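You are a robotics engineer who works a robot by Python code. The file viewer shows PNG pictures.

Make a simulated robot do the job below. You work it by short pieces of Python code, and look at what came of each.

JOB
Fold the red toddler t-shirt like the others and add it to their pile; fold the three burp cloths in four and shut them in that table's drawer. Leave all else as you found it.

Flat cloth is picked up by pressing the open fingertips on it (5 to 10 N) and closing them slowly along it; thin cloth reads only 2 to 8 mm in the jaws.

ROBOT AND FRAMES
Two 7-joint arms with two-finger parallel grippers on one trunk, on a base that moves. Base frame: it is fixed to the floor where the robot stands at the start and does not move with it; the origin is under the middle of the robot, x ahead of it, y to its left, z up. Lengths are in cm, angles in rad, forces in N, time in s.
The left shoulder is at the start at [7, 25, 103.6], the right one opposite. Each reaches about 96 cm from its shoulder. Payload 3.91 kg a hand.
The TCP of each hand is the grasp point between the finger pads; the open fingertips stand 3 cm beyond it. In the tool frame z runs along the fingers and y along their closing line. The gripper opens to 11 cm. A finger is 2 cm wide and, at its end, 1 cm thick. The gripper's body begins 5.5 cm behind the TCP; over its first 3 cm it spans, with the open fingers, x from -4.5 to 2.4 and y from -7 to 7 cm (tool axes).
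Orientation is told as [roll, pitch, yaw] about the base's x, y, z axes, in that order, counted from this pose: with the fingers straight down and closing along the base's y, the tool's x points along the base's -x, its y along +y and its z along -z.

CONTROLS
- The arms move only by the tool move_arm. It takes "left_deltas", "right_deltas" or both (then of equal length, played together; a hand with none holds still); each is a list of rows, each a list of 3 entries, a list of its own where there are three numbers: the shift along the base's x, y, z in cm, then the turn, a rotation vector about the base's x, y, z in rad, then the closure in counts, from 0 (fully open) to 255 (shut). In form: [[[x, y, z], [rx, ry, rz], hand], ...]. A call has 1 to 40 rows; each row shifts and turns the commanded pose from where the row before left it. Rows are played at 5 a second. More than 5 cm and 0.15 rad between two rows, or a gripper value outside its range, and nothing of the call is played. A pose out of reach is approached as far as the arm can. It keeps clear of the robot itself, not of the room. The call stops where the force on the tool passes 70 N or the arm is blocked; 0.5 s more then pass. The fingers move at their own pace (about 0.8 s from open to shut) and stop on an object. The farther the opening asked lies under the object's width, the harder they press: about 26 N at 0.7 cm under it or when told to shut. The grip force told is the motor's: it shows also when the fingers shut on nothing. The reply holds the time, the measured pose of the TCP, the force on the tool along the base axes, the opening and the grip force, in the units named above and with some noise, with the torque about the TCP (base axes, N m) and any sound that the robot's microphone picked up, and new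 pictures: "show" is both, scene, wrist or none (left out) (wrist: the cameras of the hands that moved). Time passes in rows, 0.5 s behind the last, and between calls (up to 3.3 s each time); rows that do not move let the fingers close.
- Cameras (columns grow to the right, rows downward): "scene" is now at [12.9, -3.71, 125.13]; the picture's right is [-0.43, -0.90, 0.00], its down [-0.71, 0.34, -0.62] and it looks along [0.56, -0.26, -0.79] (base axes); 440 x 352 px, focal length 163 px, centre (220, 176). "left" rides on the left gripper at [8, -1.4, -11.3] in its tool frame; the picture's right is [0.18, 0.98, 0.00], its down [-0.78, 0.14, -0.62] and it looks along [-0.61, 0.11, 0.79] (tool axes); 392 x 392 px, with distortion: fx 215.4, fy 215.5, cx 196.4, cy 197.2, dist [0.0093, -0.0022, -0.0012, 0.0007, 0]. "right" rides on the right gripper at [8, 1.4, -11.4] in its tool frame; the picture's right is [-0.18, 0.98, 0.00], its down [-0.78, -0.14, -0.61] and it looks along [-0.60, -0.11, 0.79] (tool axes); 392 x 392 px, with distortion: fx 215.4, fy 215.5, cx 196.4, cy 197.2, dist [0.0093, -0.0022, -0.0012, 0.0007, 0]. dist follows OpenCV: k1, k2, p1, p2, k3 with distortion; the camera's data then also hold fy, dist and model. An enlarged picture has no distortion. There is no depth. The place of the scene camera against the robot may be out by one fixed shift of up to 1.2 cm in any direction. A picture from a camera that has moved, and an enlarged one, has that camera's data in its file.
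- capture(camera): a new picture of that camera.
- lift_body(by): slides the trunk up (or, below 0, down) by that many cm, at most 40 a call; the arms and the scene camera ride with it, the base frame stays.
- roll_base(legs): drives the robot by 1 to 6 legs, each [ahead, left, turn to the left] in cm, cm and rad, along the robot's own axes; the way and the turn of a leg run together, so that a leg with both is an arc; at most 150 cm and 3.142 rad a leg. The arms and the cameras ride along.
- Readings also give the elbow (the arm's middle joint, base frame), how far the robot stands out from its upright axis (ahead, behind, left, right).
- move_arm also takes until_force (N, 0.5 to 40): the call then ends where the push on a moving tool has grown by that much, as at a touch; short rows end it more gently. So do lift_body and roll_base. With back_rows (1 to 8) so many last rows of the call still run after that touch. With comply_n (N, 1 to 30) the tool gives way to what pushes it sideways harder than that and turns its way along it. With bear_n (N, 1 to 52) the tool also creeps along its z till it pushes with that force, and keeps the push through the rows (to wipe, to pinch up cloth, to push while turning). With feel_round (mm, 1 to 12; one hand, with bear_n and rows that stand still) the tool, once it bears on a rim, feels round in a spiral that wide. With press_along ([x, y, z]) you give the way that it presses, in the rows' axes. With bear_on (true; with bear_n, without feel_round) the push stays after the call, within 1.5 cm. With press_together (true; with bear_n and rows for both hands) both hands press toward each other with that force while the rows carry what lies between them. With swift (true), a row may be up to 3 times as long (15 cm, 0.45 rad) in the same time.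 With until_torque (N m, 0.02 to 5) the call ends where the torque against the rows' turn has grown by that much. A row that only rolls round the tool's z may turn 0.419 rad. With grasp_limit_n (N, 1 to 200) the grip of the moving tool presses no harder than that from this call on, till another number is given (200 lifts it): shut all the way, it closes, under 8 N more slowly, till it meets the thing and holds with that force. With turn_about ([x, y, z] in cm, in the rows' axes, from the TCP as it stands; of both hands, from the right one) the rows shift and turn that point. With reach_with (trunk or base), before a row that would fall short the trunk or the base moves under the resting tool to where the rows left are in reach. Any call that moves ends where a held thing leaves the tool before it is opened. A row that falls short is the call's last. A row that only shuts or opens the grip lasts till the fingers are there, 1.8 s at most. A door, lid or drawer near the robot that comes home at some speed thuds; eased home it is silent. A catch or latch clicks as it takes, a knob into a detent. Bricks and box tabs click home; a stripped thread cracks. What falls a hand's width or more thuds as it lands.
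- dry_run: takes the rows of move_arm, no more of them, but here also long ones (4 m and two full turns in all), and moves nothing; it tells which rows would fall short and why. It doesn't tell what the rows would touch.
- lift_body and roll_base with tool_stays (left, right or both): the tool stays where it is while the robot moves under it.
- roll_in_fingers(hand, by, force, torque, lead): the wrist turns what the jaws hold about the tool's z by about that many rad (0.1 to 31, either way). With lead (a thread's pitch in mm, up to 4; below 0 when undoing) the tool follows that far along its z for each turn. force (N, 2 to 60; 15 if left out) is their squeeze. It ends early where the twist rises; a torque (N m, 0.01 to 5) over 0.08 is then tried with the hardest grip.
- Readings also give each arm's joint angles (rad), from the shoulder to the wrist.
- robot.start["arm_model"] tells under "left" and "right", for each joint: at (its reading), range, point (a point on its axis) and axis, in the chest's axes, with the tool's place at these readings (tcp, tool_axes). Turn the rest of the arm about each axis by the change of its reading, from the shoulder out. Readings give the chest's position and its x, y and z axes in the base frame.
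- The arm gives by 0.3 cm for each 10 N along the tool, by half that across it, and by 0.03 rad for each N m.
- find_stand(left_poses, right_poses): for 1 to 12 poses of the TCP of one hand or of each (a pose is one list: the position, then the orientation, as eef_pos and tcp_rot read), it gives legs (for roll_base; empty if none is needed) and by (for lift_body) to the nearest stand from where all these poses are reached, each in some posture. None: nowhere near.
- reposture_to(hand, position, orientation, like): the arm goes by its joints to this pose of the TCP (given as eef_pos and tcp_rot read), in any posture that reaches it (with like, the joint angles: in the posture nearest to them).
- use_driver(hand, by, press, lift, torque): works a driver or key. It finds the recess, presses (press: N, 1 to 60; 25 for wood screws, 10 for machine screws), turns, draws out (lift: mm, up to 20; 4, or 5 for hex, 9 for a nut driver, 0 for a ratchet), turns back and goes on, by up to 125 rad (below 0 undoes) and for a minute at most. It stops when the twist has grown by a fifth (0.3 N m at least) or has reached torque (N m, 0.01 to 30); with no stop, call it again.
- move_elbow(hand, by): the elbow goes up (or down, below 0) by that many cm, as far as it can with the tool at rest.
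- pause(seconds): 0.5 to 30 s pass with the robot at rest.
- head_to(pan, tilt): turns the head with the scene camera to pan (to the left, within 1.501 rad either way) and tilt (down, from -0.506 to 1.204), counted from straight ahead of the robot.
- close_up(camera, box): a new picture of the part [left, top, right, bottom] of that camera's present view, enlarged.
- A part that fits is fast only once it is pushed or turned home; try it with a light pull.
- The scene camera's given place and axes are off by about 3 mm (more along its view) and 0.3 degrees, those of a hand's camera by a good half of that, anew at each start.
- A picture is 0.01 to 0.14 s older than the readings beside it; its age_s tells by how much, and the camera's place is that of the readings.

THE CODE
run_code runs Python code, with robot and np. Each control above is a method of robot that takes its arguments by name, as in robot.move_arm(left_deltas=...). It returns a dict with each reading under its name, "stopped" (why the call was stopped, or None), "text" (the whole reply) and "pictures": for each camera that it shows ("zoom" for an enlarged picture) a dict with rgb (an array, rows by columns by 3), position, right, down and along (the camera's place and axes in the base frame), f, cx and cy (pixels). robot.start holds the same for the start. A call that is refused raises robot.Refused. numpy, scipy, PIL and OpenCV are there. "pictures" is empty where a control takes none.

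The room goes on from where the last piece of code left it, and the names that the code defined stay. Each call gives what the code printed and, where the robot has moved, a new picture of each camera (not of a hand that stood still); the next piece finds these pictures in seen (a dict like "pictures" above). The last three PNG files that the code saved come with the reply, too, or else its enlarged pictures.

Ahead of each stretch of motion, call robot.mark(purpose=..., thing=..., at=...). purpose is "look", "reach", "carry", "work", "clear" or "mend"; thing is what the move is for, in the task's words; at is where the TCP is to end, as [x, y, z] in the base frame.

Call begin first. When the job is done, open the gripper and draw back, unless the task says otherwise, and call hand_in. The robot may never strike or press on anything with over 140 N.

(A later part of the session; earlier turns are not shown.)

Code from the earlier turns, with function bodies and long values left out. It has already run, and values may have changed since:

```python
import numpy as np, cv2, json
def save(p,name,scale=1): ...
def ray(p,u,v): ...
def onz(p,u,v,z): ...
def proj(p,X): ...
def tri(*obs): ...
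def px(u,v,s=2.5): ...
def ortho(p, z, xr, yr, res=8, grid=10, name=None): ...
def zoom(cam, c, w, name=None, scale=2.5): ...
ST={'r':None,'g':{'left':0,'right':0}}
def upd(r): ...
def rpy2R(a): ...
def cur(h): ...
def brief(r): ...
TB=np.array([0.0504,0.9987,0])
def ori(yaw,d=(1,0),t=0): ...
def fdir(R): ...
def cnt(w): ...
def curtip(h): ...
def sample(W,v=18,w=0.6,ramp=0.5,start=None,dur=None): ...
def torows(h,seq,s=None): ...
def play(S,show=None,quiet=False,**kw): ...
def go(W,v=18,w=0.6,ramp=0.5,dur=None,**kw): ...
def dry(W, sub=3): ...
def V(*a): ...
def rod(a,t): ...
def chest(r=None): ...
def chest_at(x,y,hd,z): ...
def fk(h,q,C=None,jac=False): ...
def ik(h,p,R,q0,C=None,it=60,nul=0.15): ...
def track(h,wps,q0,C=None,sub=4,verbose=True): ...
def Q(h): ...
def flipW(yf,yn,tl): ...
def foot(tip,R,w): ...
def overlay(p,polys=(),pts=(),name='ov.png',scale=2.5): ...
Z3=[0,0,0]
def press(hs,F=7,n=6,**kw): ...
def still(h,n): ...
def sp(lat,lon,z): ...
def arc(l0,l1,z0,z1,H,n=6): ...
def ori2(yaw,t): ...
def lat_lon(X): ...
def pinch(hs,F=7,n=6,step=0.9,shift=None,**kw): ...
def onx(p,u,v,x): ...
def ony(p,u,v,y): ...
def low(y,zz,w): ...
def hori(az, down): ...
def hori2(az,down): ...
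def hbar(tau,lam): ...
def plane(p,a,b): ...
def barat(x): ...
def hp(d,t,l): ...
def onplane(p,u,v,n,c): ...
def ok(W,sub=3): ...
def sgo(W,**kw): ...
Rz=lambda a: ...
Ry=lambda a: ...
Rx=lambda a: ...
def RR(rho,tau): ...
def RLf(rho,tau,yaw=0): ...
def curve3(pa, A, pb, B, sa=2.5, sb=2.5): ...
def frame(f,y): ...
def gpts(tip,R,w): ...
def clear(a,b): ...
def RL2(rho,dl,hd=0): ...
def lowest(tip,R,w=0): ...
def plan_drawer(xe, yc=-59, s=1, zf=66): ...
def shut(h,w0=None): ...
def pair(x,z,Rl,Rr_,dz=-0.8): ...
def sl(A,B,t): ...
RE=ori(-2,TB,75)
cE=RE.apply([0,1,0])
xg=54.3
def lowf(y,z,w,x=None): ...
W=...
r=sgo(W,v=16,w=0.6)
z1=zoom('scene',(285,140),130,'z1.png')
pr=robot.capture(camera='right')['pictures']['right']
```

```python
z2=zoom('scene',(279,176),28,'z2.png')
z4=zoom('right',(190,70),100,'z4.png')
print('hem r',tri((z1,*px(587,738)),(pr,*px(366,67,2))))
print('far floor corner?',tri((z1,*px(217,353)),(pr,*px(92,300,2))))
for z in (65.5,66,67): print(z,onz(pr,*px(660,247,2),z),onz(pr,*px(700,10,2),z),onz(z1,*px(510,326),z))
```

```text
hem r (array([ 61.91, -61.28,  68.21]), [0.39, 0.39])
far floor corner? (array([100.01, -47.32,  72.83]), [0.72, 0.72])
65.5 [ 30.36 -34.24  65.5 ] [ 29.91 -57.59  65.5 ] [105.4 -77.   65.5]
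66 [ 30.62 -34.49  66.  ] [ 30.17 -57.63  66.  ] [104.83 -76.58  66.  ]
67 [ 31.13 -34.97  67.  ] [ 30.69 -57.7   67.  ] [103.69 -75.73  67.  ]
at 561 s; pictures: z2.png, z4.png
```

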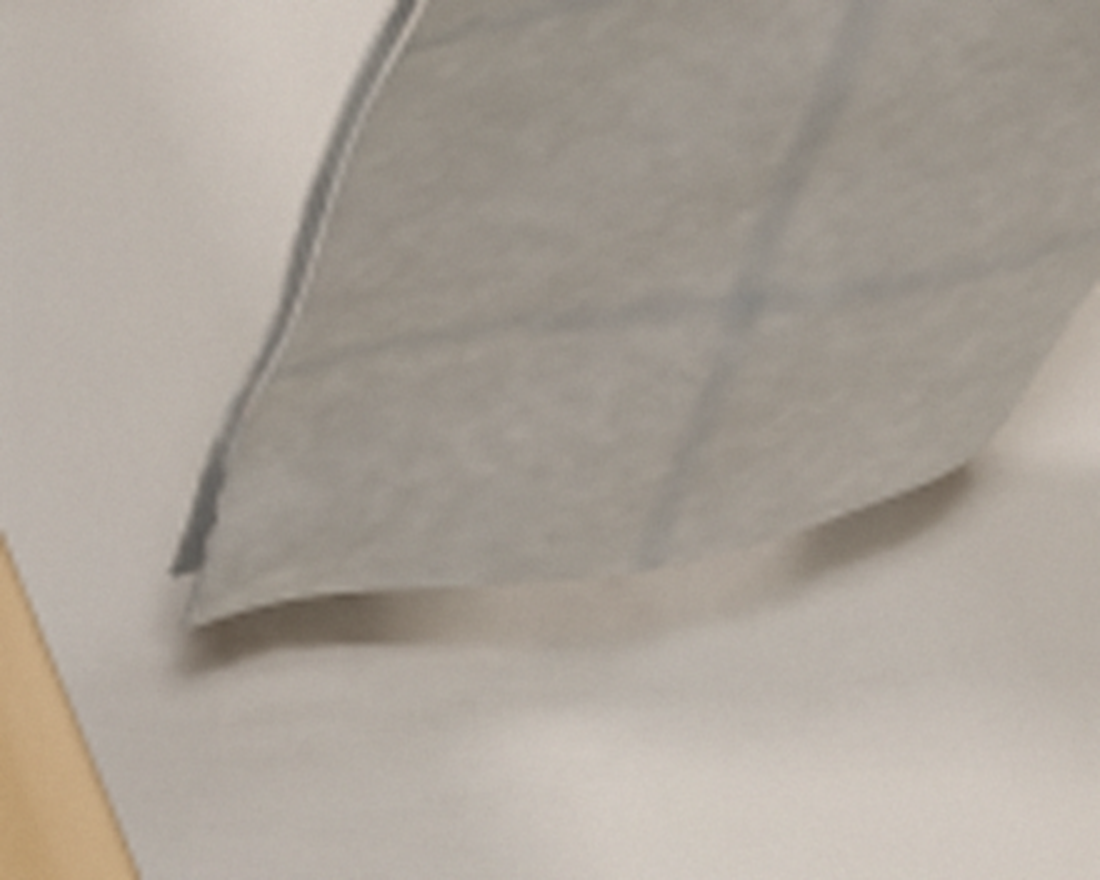

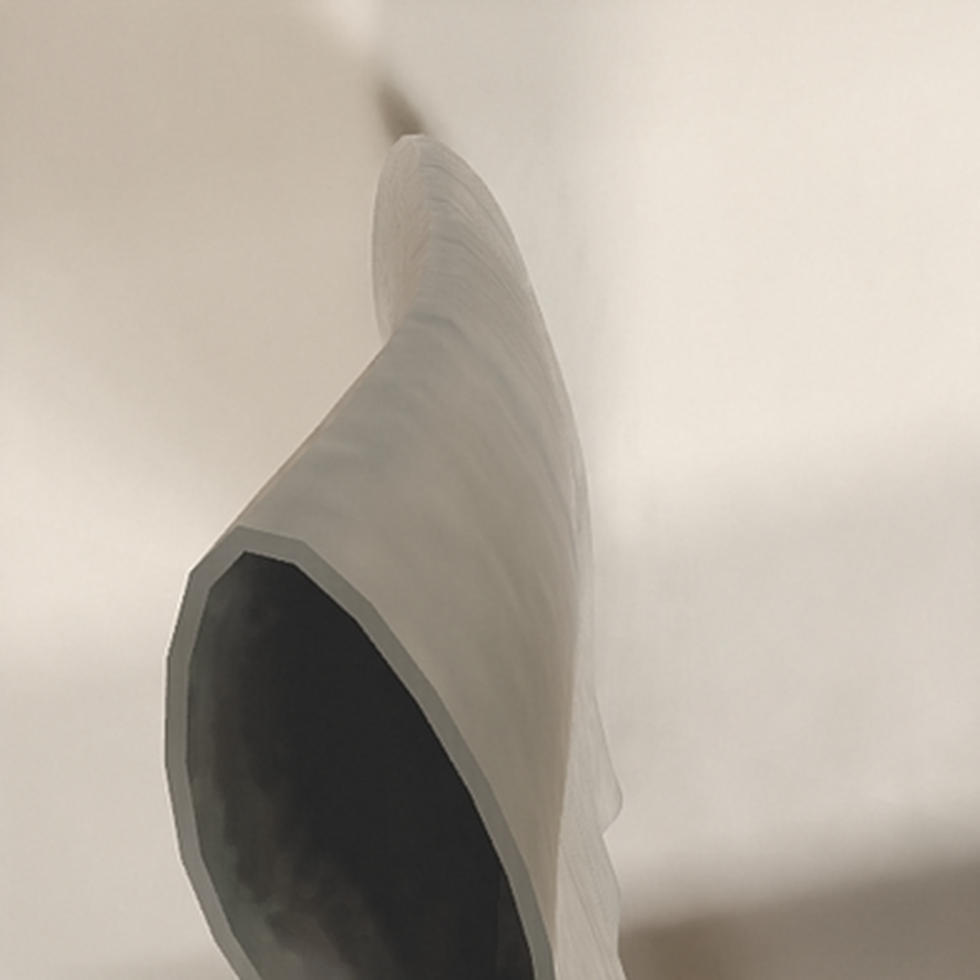

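```python
def dpos(x,y,z): return V(x,y-0.0504*(x-62),z)
yc=-52.0
W={'right':[(dpos(66,yc,104.6),ori(87,(1,0),2),0),(dpos(74,yc,97.5),ori(87,(1,0),8),0),(dpos(81,yc,90.5),ori(87,(1,0),14),0),(dpos(85,yc,86.3),ori(87,(1,0),18),0)]}
W2=[(dpos(80,yc,83),ori(87,(1,0),24),0),(dpos(72,yc,78),ori(87,(1,0),33),0),(dpos(64.5,yc,69),ori(87,(1,0),40),0)]
print(ok({'right':W['right']+W2}))
robot.mark(purpose='work',thing='fold the white burp cloth in four in the drawer',at=[84,-53,89.2])
r=sgo(W,v=12,w=0.6)
z1=zoom('scene',(275,160),90,'z1.png')
ortho(z1,66.8,(50,100),(-75,-40),res=18,grid=5,name='o.png')
pr=robot.capture(camera='right')['pictures']['right']; save(pr,'r.png',2)
```

```text
True
t 564.2 stopped None base [4.82, -9.91, -0.123] chest z 121.05
  left [59.98, 5.39, 100.52] [-0.077, 0.424, 1.384] F [-0.5, 0.8, 0.8] w 3.01 gf 0.0 q [ 1.86  1.   -2.01  2.01 -1.28  0.96 -0.76] elb [40.9, 44.2, 126.81]
  right [84.07, -53.13, 89.15] [-0.311, -0.009, 1.52] F [0.2, 0.2, -0.1] w 0.3 gf 6.8 q [ 1.29  0.51 -1.33  0.81  1.26 -1.17 -1.34] elb [41.21, -57.08, 111.6]
   ["right joints allow a turn about the tool's z of: [4.363, -1.571]"]
at 565 s; pictures: scene, right, z1.png, o.png, r.png
```

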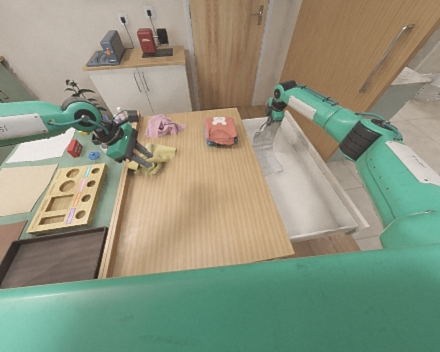

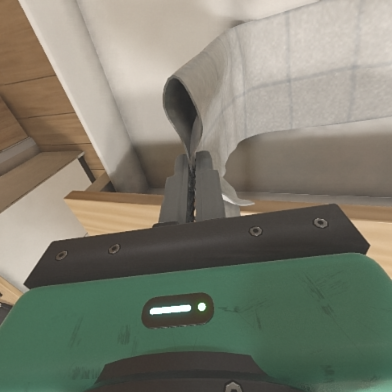

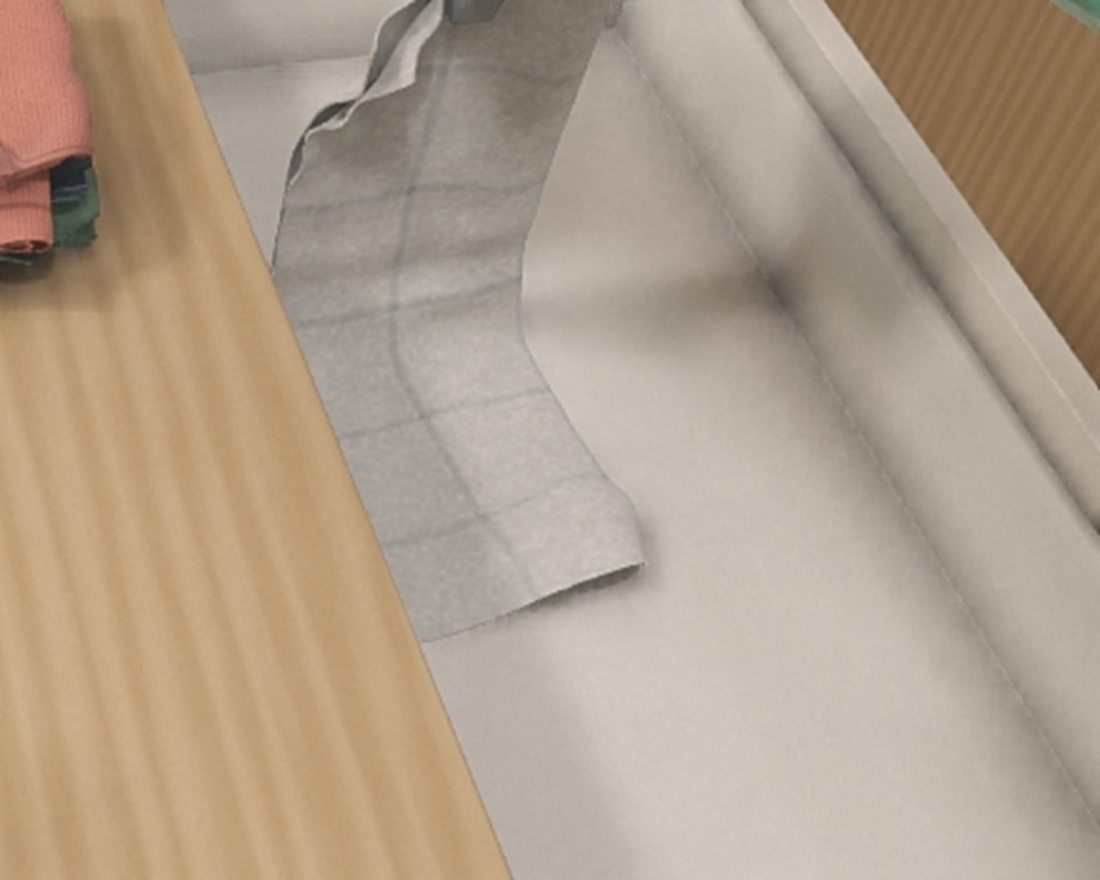

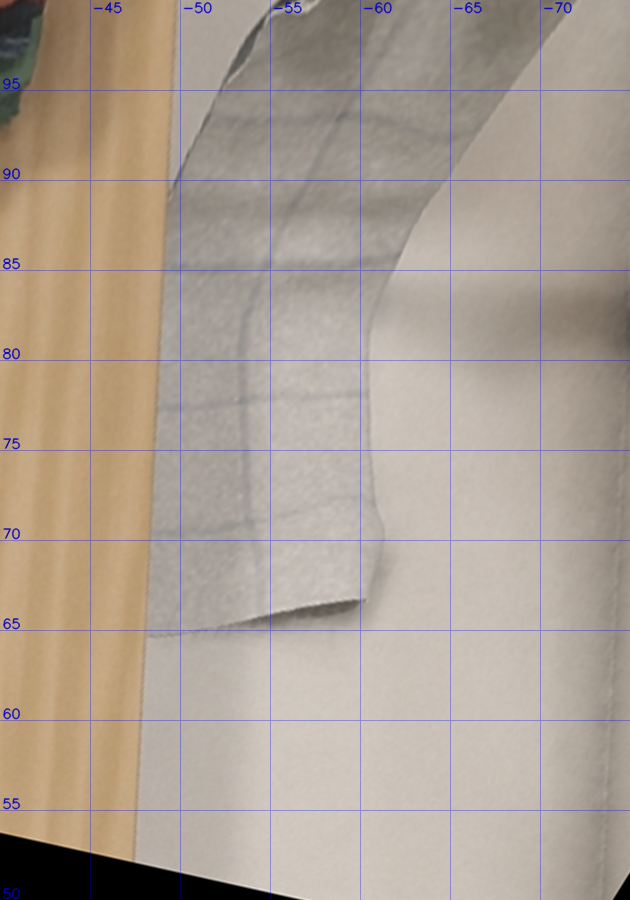

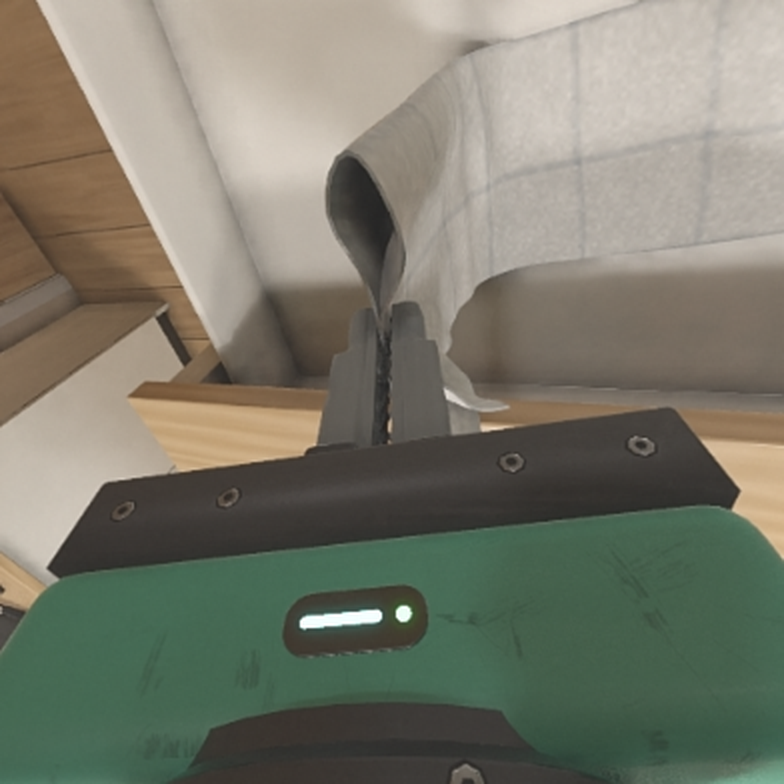

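```python
z2=zoom('scene',(275,171),26,'z2.png')
z4=zoom('right',(330,60),120,'z4.png')
```

```text
at 565 s; pictures: z2.png, z4.png
```

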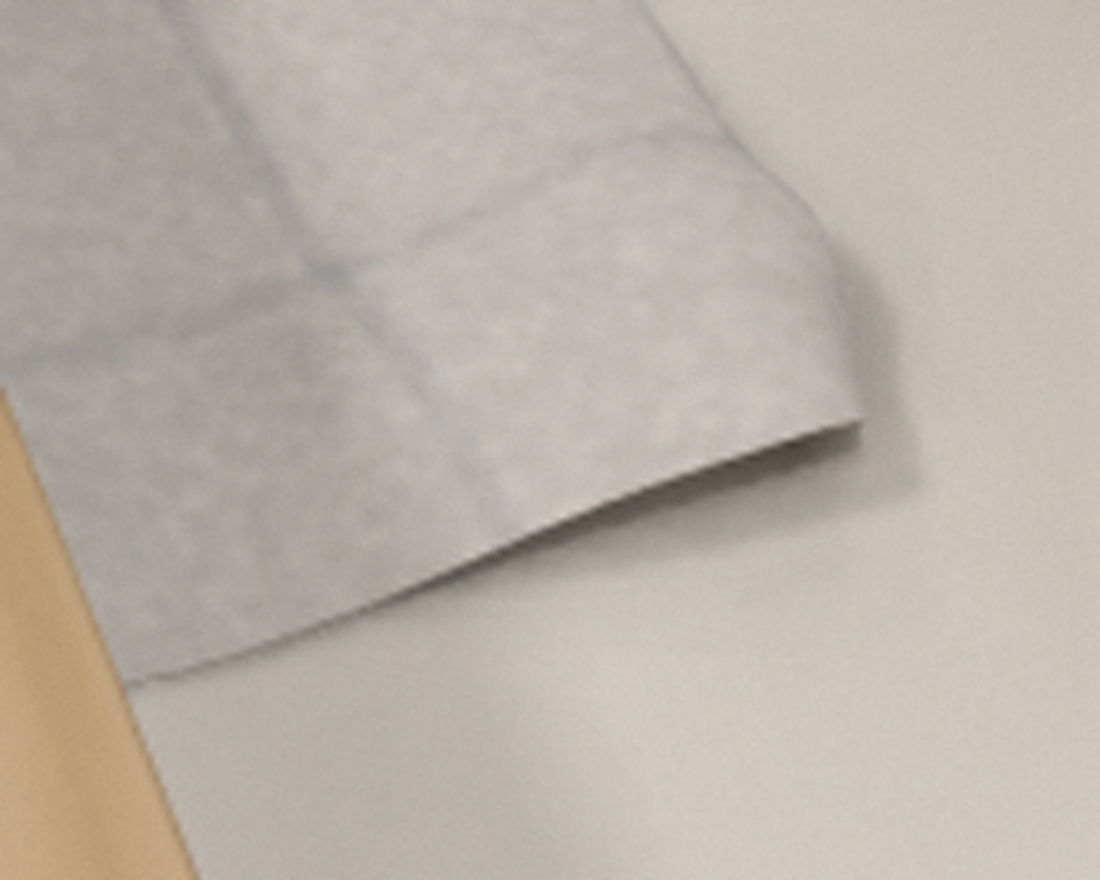

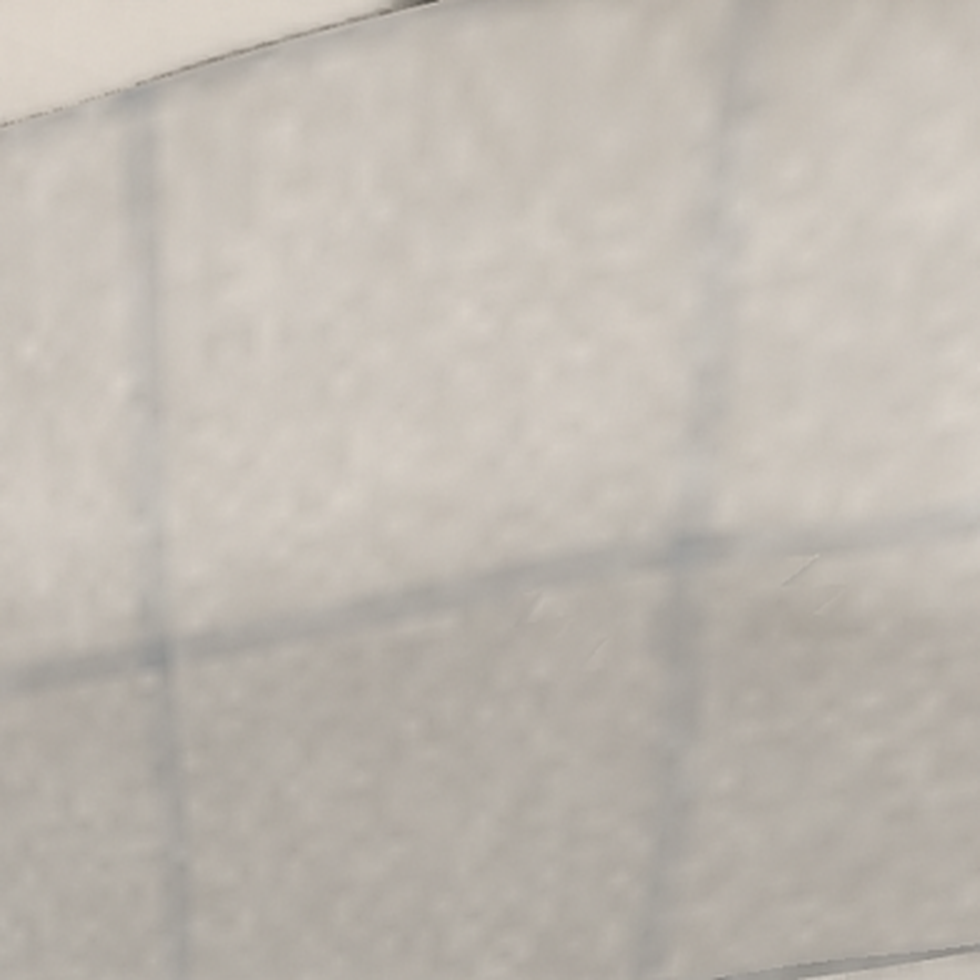

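```python
ps=robot.capture(camera='scene')['pictures']['scene']
pr=robot.capture(camera='right')['pictures']['right']
save(ps,'s.png',2.2); save(pr,'r.png',2.5)
uv=proj(ps,np.array([[73,-54,72]]))[0]; print(uv)
z=zoom('scene',uv,110,'z.png',2.2)
brief(ST['r'])
print(W2 if 'W2' in globals() else None)
```

```text
[270.54 157.84]
t 564.2 stopped None base [4.82, -9.91, -0.123] chest z 121.05
  left [59.98, 5.39, 100.52] [-0.077, 0.424, 1.384] F [-0.5, 0.8, 0.8] w 3.01 gf 0.0 q [ 1.86  1.   -2.01  2.01 -1.28  0.96 -0.76] elb [40.9, 44.2, 126.81]
  right [84.07, -53.13, 89.15] [-0.311, -0.009, 1.52] F [0.2, 0.2, -0.1] w 0.3 gf 6.8 q [ 1.29  0.51 -1.33  0.81  1.26 -1.17 -1.34] elb [41.21, -57.08, 111.6]
   ["right joints allow a turn about the tool's z of: [4.363, -1.571]"]
[(array([ 80.  , -52.91,  83.  ]), Rotation.from_matrix(array([[ 0.05, -0.91, -0.41],
                            [ 1.  ,  0.05, -0.  ],
                            [ 0.02, -0.41,  0.91]])), 0), (array([ 72. , -52.5,  78. ]), Rotation.from_matrix(array([[ 0.04, -0.84, -0.54],
                            [ 1.  ,  0.05, -0.  ],
                            [ 0.03, -0.54,  0.84]])), 0), (array([ 64.5 , -52.13,  69.  ]), Rotation.from_matrix(array([[ 0.04, -0.76, -0.64],
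                            [ 1.  ,  0.05,  0.  ],
                            [ 0.03, -0.64,  0.77]])), 0)]
at 565 s; pictures: s.png, r.png, z.png
```

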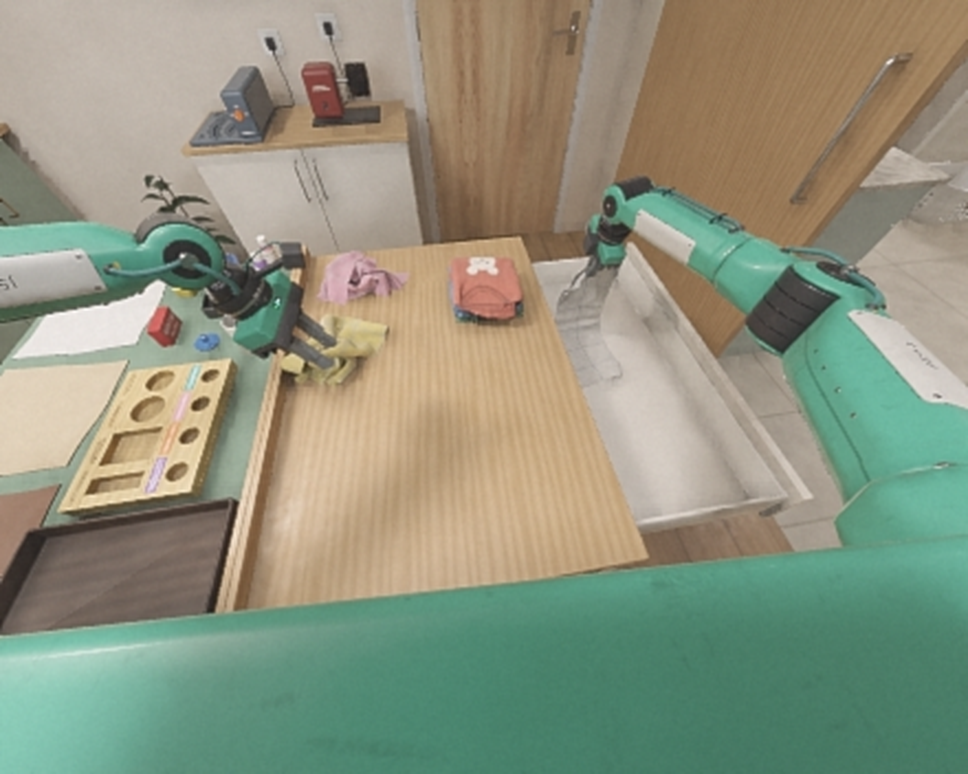

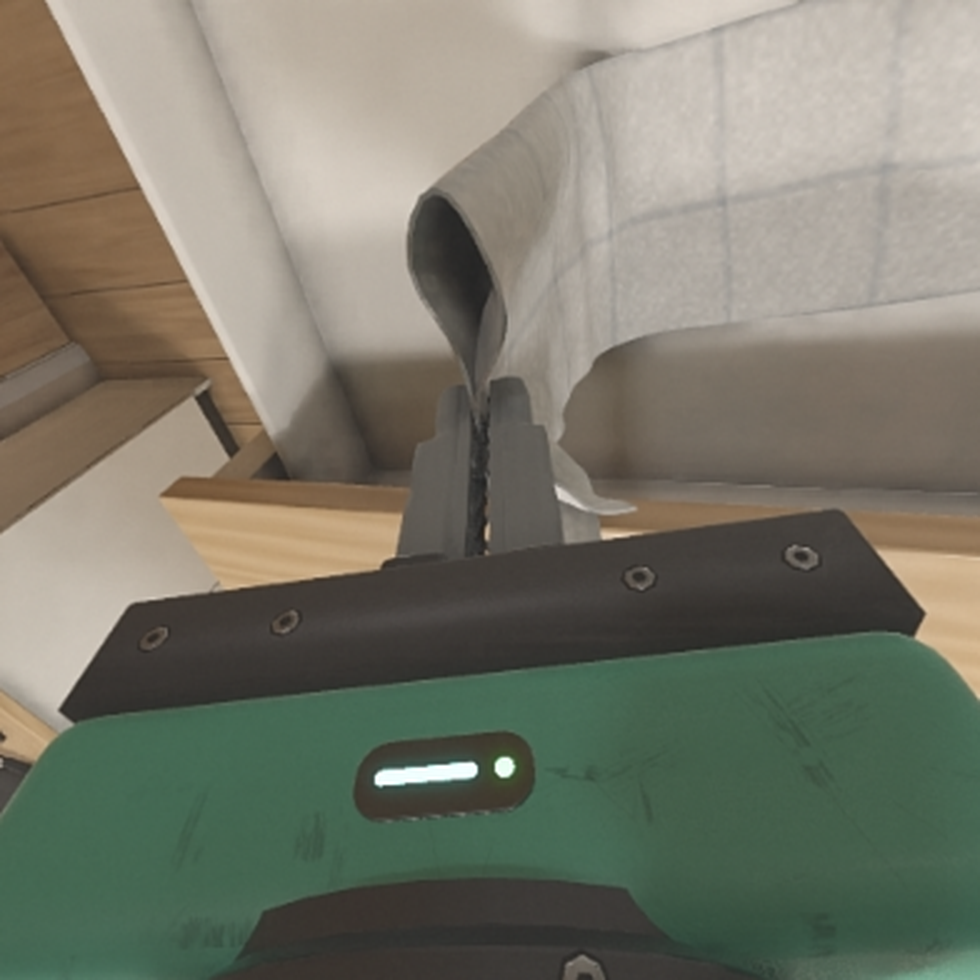

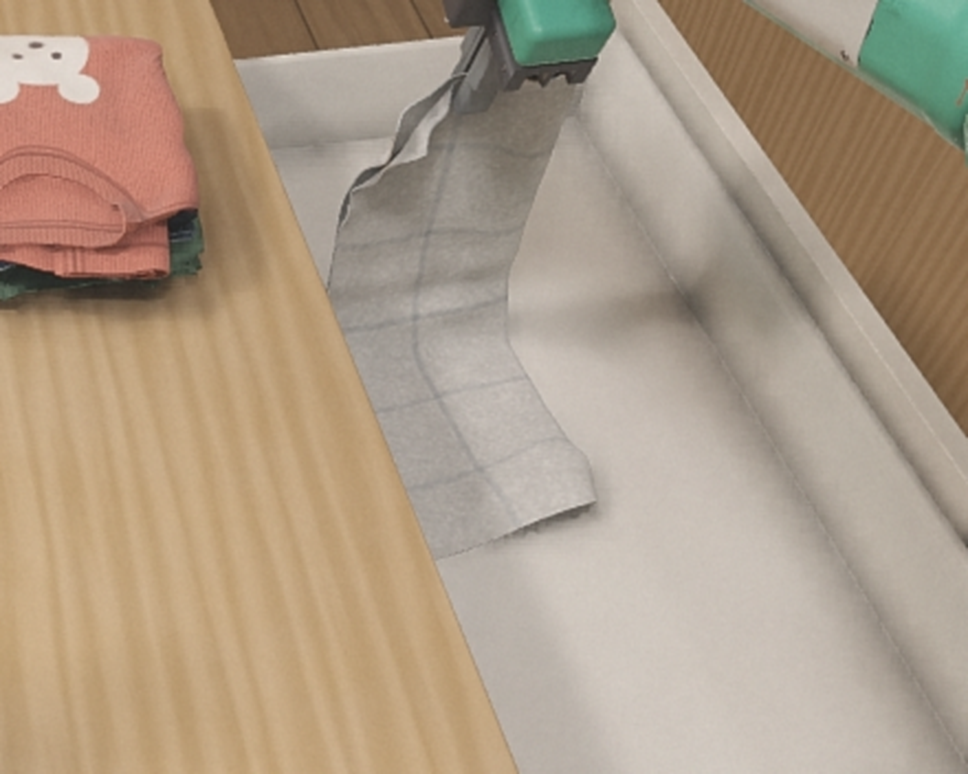

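```python
W2=[(dpos(80,-52,83),ori(87,(1,0),24),0),(dpos(73,-52,78.5),ori(87,(1,0),33),0),(V(67.6,-52.8,71.5),ori(87,(1,0),40),0)]
print([lowest(*w) for w in W2])
robot.mark(purpose='work',thing='fold the white burp cloth in four in the drawer',at=[65.7,-52.8,73.8])
r=sgo({'right':W2},v=12)
ps=robot.capture(camera='scene')['pictures']['scene']
z=zoom('scene',proj(ps,np.array([[73,-54,69]]))[0],100,'z.png',2.2)
pr=robot.capture(camera='right')['pictures']['right']; save(pr,'r.png',2.5)
```

```text
[np.float64(82.57253382420315), np.float64(77.92760316914902), np.float64(70.82445240417866)]
t 567.8 stopped None base [4.82, -9.91, -0.123] chest z 121.1
  left [59.98, 5.35, 100.52] [-0.077, 0.424, 1.384] F [-0.6, 0.7, 0.8] w 3.01 gf 0.1 q [ 1.86  1.   -2.01  2.   -1.27  0.96 -0.76] elb [40.91, 44.13, 126.8]
  right [65.66, -52.77, 73.86] [-0.7, -0.037, 1.536] F [1.7, -0.8, -1.0] w 0.3 gf 6.6 q [ 0.8   0.94 -1.35  1.56  0.52 -0.62 -0.58] elb [23.29, -68.59, 104.09]
   ["right joints allow a turn about the tool's z of: [5.236, -3.491]"]
at 568 s; pictures: scene, right, z.png, r.png
```

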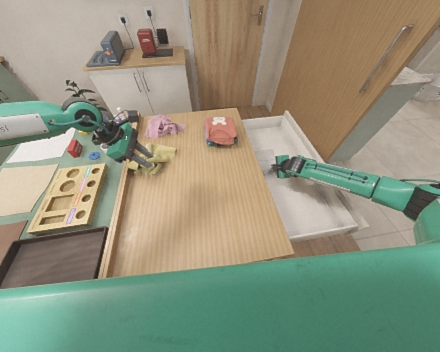

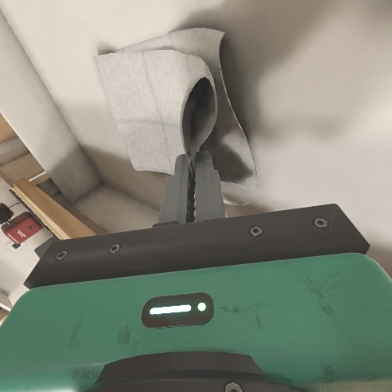

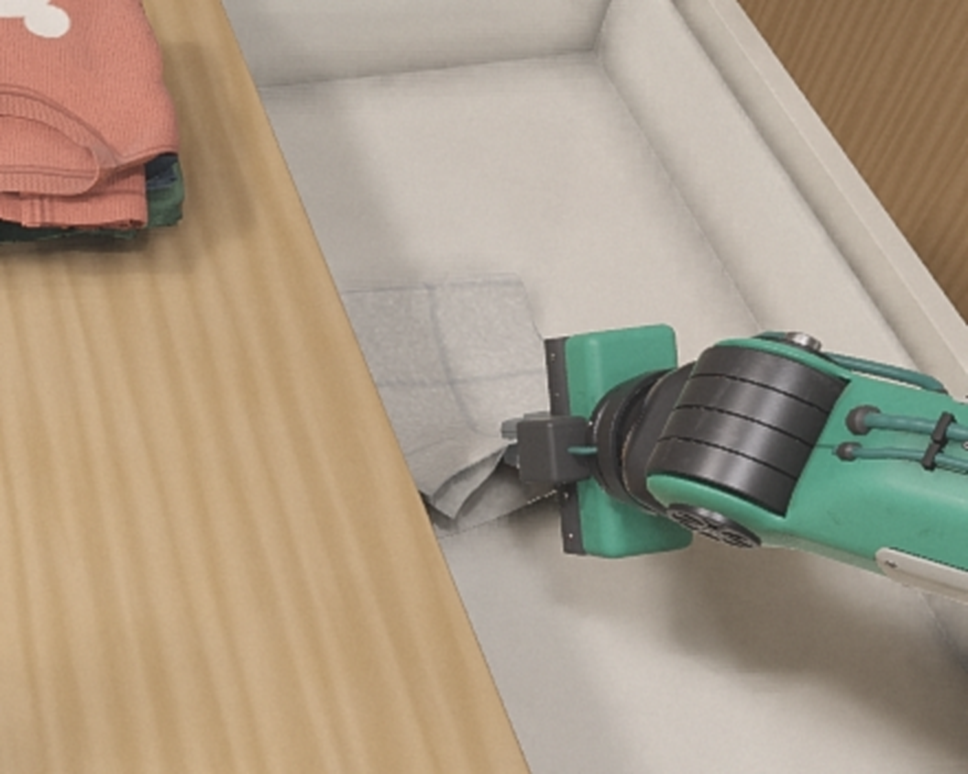

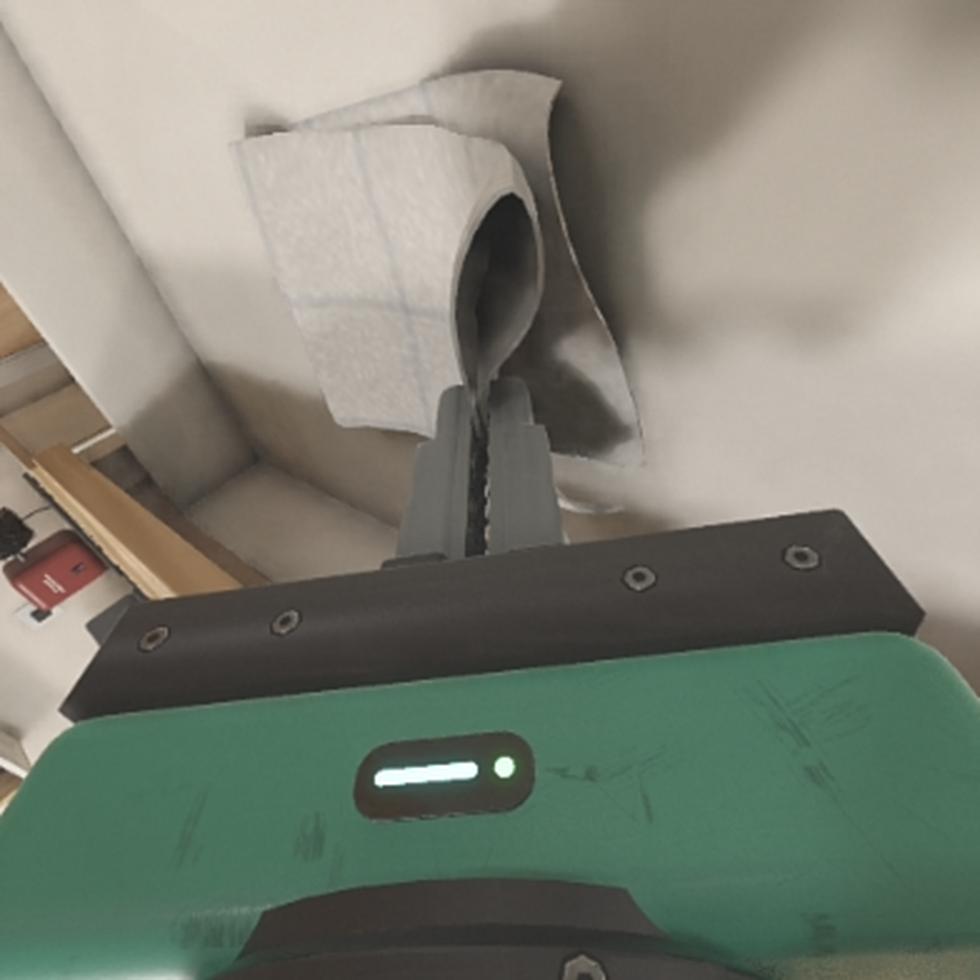

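```python
for n,(u,v) in dict(hemR=(558,80),hemM=(590,290),hemL=(643,463),foldR=(235,145),foldL=(335,422),topR=(505,150)).items():
    print(n,[onz(pr,*px(u,v),zz).round(1) for zz in (67,68,69,70)])
print(pr['position'])
z=zoom('right',px(570,270),200,'z.png',2.5)
```

```text
hemR [array([ 66.9, -60. ,  67. ]), array([ 66.2, -60. ,  68. ]), array([ 65.5, -60.1,  69. ]), array([ 64.8, -60.1,  70. ])]
hemM [array([ 66.7, -54.7,  67. ]), array([ 66. , -55.1,  68. ]), array([ 65.3, -55.5,  69. ]), array([ 64.6, -55.9,  70. ])]
hemL [array([ 65.3, -48.3,  67. ]), array([ 64.7, -49.2,  68. ]), array([ 64.1, -50. ,  69. ]), array([ 63.5, -50.9,  70. ])]
foldR [array([ 84.3, -60.5,  67. ]), array([ 82.4, -60.6,  68. ]), array([ 80.5, -60.6,  69. ]), array([ 78.6, -60.6,  70. ])]
foldL [array([ 87.3, -45.3,  67. ]), array([ 85.2, -46.4,  68. ]), array([ 83.1, -47.5,  69. ]), array([ 80.9, -48.6,  70. ])]
topR [array([ 69. , -58.7,  67. ]), array([ 68.2, -58.8,  68. ]), array([ 67.4, -59. ,  69. ]), array([ 66.5, -59.1,  70. ])]
[ 56.98 -60.69  81.28]
at 568 s; pictures: z.png
```

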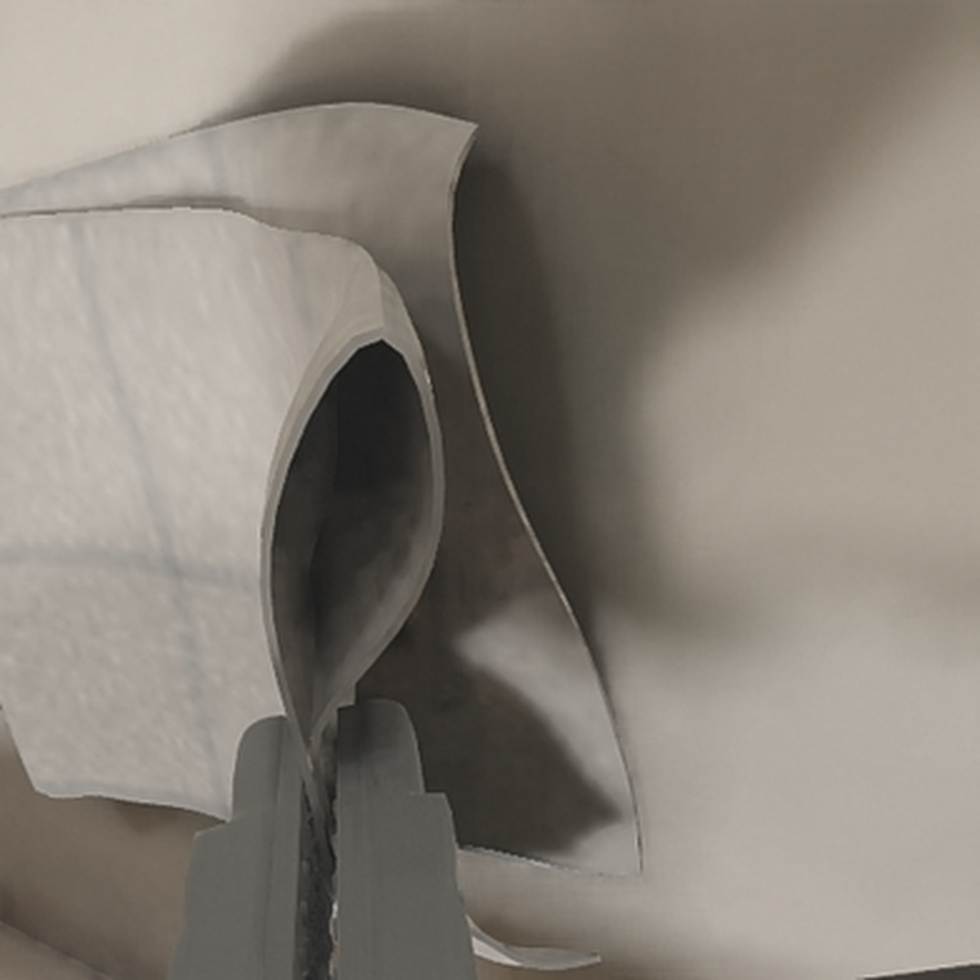

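```python
w=(V(66.8,-52.8,72.3),ori(87,(1,0),66),0)
print(lowest(*w))
q,_=track('right',[(curtip('right')[0],curtip('right')[1]),w],ST['r']['right_joint angles'])
robot.mark(purpose='work',thing='fold the white burp cloth in four in the drawer',at=(w[0]-3*fdir(w[1])).round(1).tolist())
r=sgo({'right':[w]},v=10,w=0.5)
pr2=robot.capture(camera='right')['pictures']['right']; save(pr2,'r.png',2.5); print(pr2['position'])
z=zoom('right',proj(pr2,np.array([[66,-55,68]]))[0],200,'z.png',2.5)
```

```text
69.25646007851171
right [ 67.59 -52.75  71.57] q [ 0.78  0.93 -1.31  1.54  0.53 -0.62 -0.62] err 0.0 0.00 elbow [ 23. -68. 104.]
right [ 66.8 -52.8  72.3] q [ 0.27  0.84 -0.79  1.56 -0.45 -0.38 -0.09] err 0.0 0.00 elbow [ 14. -65.  95.]
t 569.8 stopped None base [4.82, -9.91, -0.123] chest z 121.09
  left [59.98, 5.35, 100.52] [-0.077, 0.424, 1.384] F [-0.5, 0.8, 0.7] w 3.01 gf 0.2 q [ 1.86  1.   -2.01  2.   -1.27  0.96 -0.76] elb [41.01, 44.1, 126.81]
  right [64.07, -52.83, 73.51] [-1.15, -0.047, 1.548] F [2.8, -1.3, -2.6] w 0.3 gf 6.3 q [ 0.28  0.85 -0.82  1.57 -0.47 -0.39 -0.06] elb [14.3, -65.31, 95.01]
   ["right joints allow a turn about the tool's z of: [4.712, -4.014]"]
[ 52.96 -60.65  76.41]
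at 570 s; pictures: scene, right, r.png, z.png
```

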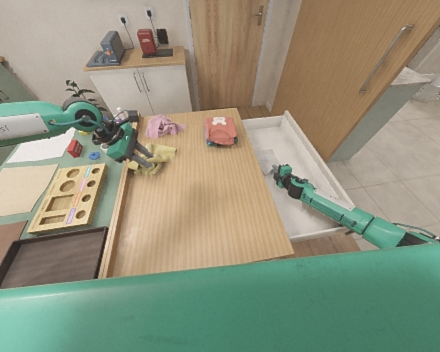

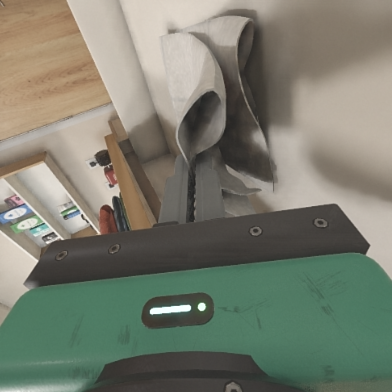

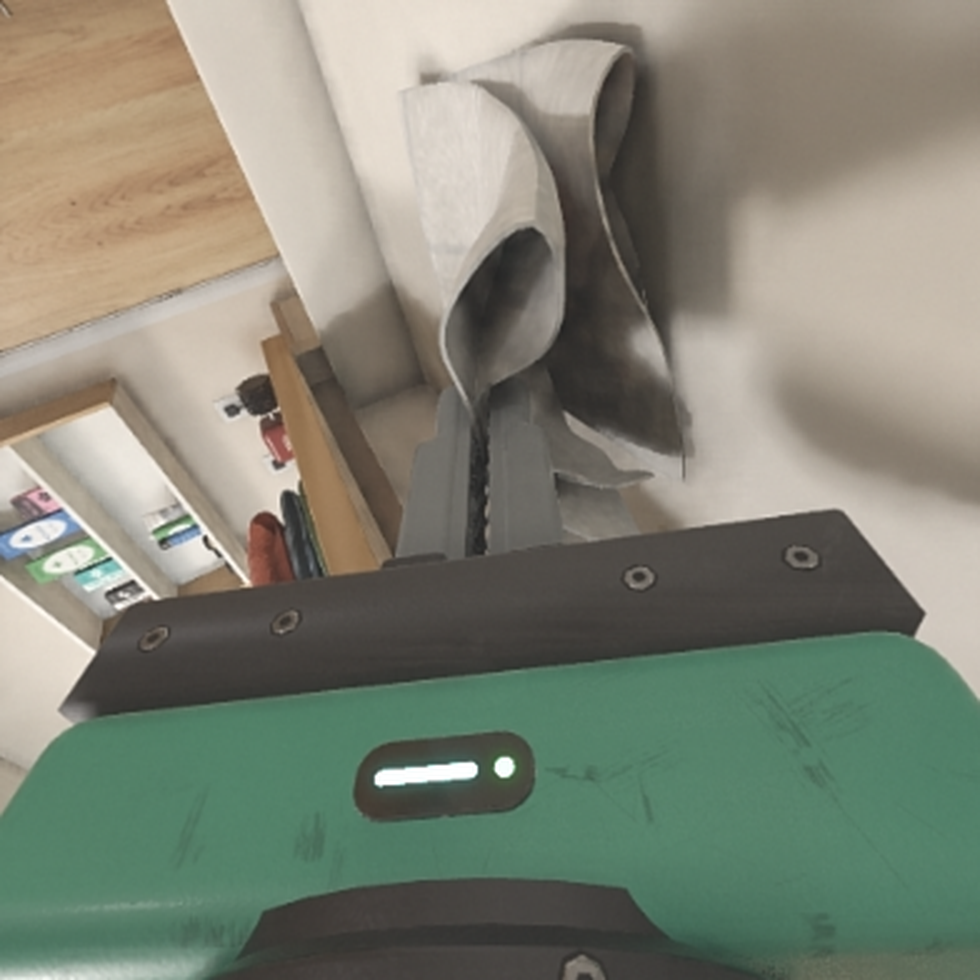

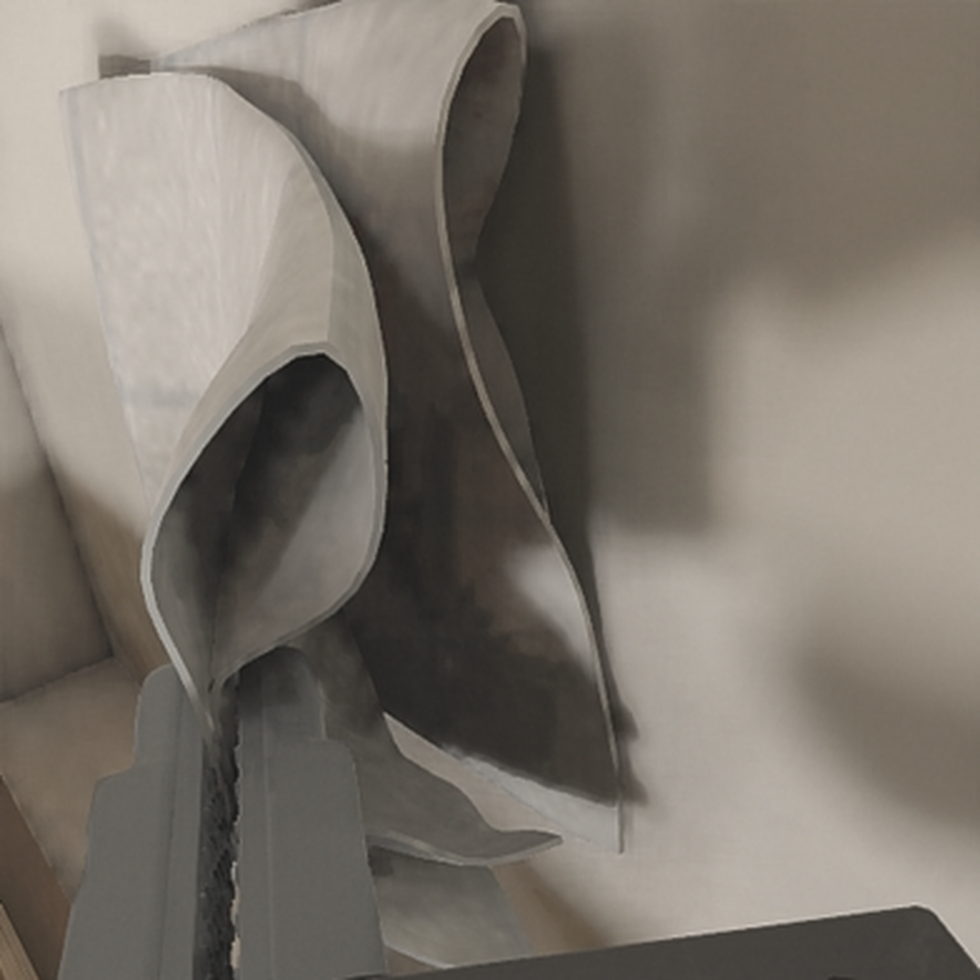

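```python
for n,(u,v) in dict(j=(520,20),k=(478,265),m=(515,380),e=(545,500),top1=(440,160),top2=(480,390),top3=(560,540),topL=(620,850),cin=(560,838)).items():
    print(n,[onz(z,*px(u,v),zz).round(1) for zz in (67,68,69,70)])
X,e=tri((z,*px(620,850)),(pr,*px(643,463)));print('hemL',X,e)
X,e=tri((z,*px(505,8)),(pr,*px(558,80)));print('hemR',X,e)
z2=zoom('right',px(625,220),70,None)
im=z2['rgb'].astype(float); im=np.clip((im-im.min())/(np.percentile(im,95)-im.min()),0,1)**0.7*255
save(im.astype(np.uint8),'z.png',2.5)
```

```text
j [array([ 66.2, -60.2,  67. ]), array([ 64.8, -60.2,  68. ]), array([ 63.4, -60.3,  69. ]), array([ 62. , -60.3,  70. ])]
k [array([ 67.5, -57.6,  67. ]), array([ 65.9, -57.9,  68. ]), array([ 64.4, -58.2,  69. ]), array([ 62.8, -58.5,  70. ])]
m [array([ 66.8, -56.1,  67. ]), array([ 65.3, -56.6,  68. ]), array([ 63.8, -57.1,  69. ]), array([ 62.4, -57.5,  70. ])]
e [array([ 66.2, -54.4,  67. ]), array([ 64.8, -55.1,  68. ]), array([ 63.4, -55.8,  69. ]), array([ 62. , -56.4,  70. ])]
top1 [array([ 68.2, -58.8,  67. ]), array([ 66.6, -59. ,  68. ]), array([ 64.9, -59.2,  69. ]), array([ 63.3, -59.4,  70. ])]
top2 [array([ 67.7, -55.8,  67. ]), array([ 66.1, -56.3,  68. ]), array([ 64.6, -56.9,  69. ]), array([ 63. , -57.4,  70. ])]
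top3 [array([ 65.9, -53.9,  67. ]), array([ 64.6, -54.6,  68. ]), array([ 63.2, -55.3,  69. ]), array([ 61.8, -56. ,  70. ])]
topL [array([ 64.7, -48.7,  67. ]), array([ 63.5, -49.9,  68. ]), array([ 62.2, -51.2,  69. ]), array([ 61. , -52.5,  70. ])]
cin [array([ 66.4, -47.9,  67. ]), array([ 65. , -49.3,  68. ]), array([ 63.5, -50.6,  69. ]), array([ 62.1, -52. ,  70. ])]
hemL [ 65.75 -47.58  66.17] [0.01, 0.01]
hemR [ 67.32 -60.13  66.4 ] [0.16, 0.16]
at 570 s; pictures: z.png
```

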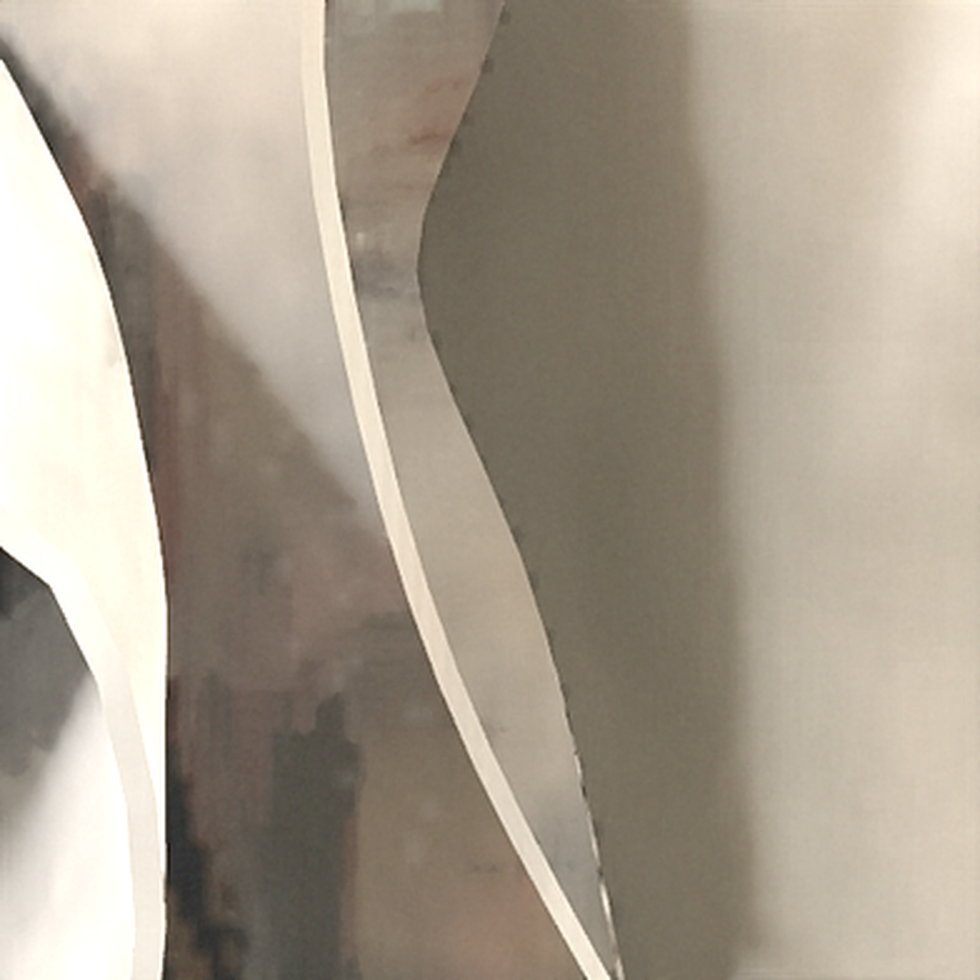

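```python
Ra=ori(87,(1,0),56)
a=(V(66.7,-53.3,70.0),Ra,0)
b=(a[0]+V(0,0,0.2),Ra,1.8)
c=(a[0]-4.0*fdir(Ra)+V(-0.6,0,-0.4),Ra,1.8)
d=(V(57,-53,81),ori(87,(1,0),45),3)
print([round(lowest(*w),1) for w in (a,b,c,d)])
r=sgo({'right':[a]},v=6,w=0.4,quiet=True)
robot.mark(purpose='clear',thing='white burp cloth',at=(d[0]-3*fdir(d[1])).round(1).tolist())
r=go({'right':[b]},dur=0.6,quiet=True)
r=sgo({'right':[c,d]},v=10)
pr=robot.capture(camera='right')['pictures']['right']; save(pr,'r.png',2.5)
ps=robot.capture(camera='scene')['pictures']['scene']
z=zoom('scene',proj(ps,np.array([[73,-54,69]]))[0],90,'z.png',2.2)
```

```text
[np.float64(68.9), np.float64(68.6), np.float64(70.2), np.float64(79.2)]
t 575.3 stopped None base [4.82, -9.9, -0.123] chest z 121.12
  left [59.98, 5.33, 100.53] [-0.077, 0.424, 1.384] F [-0.6, 0.9, 0.7] w 3.01 gf 0.1 q [ 1.86  1.   -2.01  2.   -1.27  0.96 -0.76] elb [41.01, 44.1, 126.81]
  right [54.88, -53.04, 83.12] [-0.789, -0.039, 1.529] F [2.1, -0.8, -1.1] w 3.04 gf 0.0 q [ 0.59  1.25 -1.15  2.03  0.32 -0.73 -0.39] elb [13.08, -73.49, 109.49]
   ["right joints allow a turn about the tool's z of: [5.061, -3.316]"]
at 575 s; pictures: scene, right, r.png, z.png
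```

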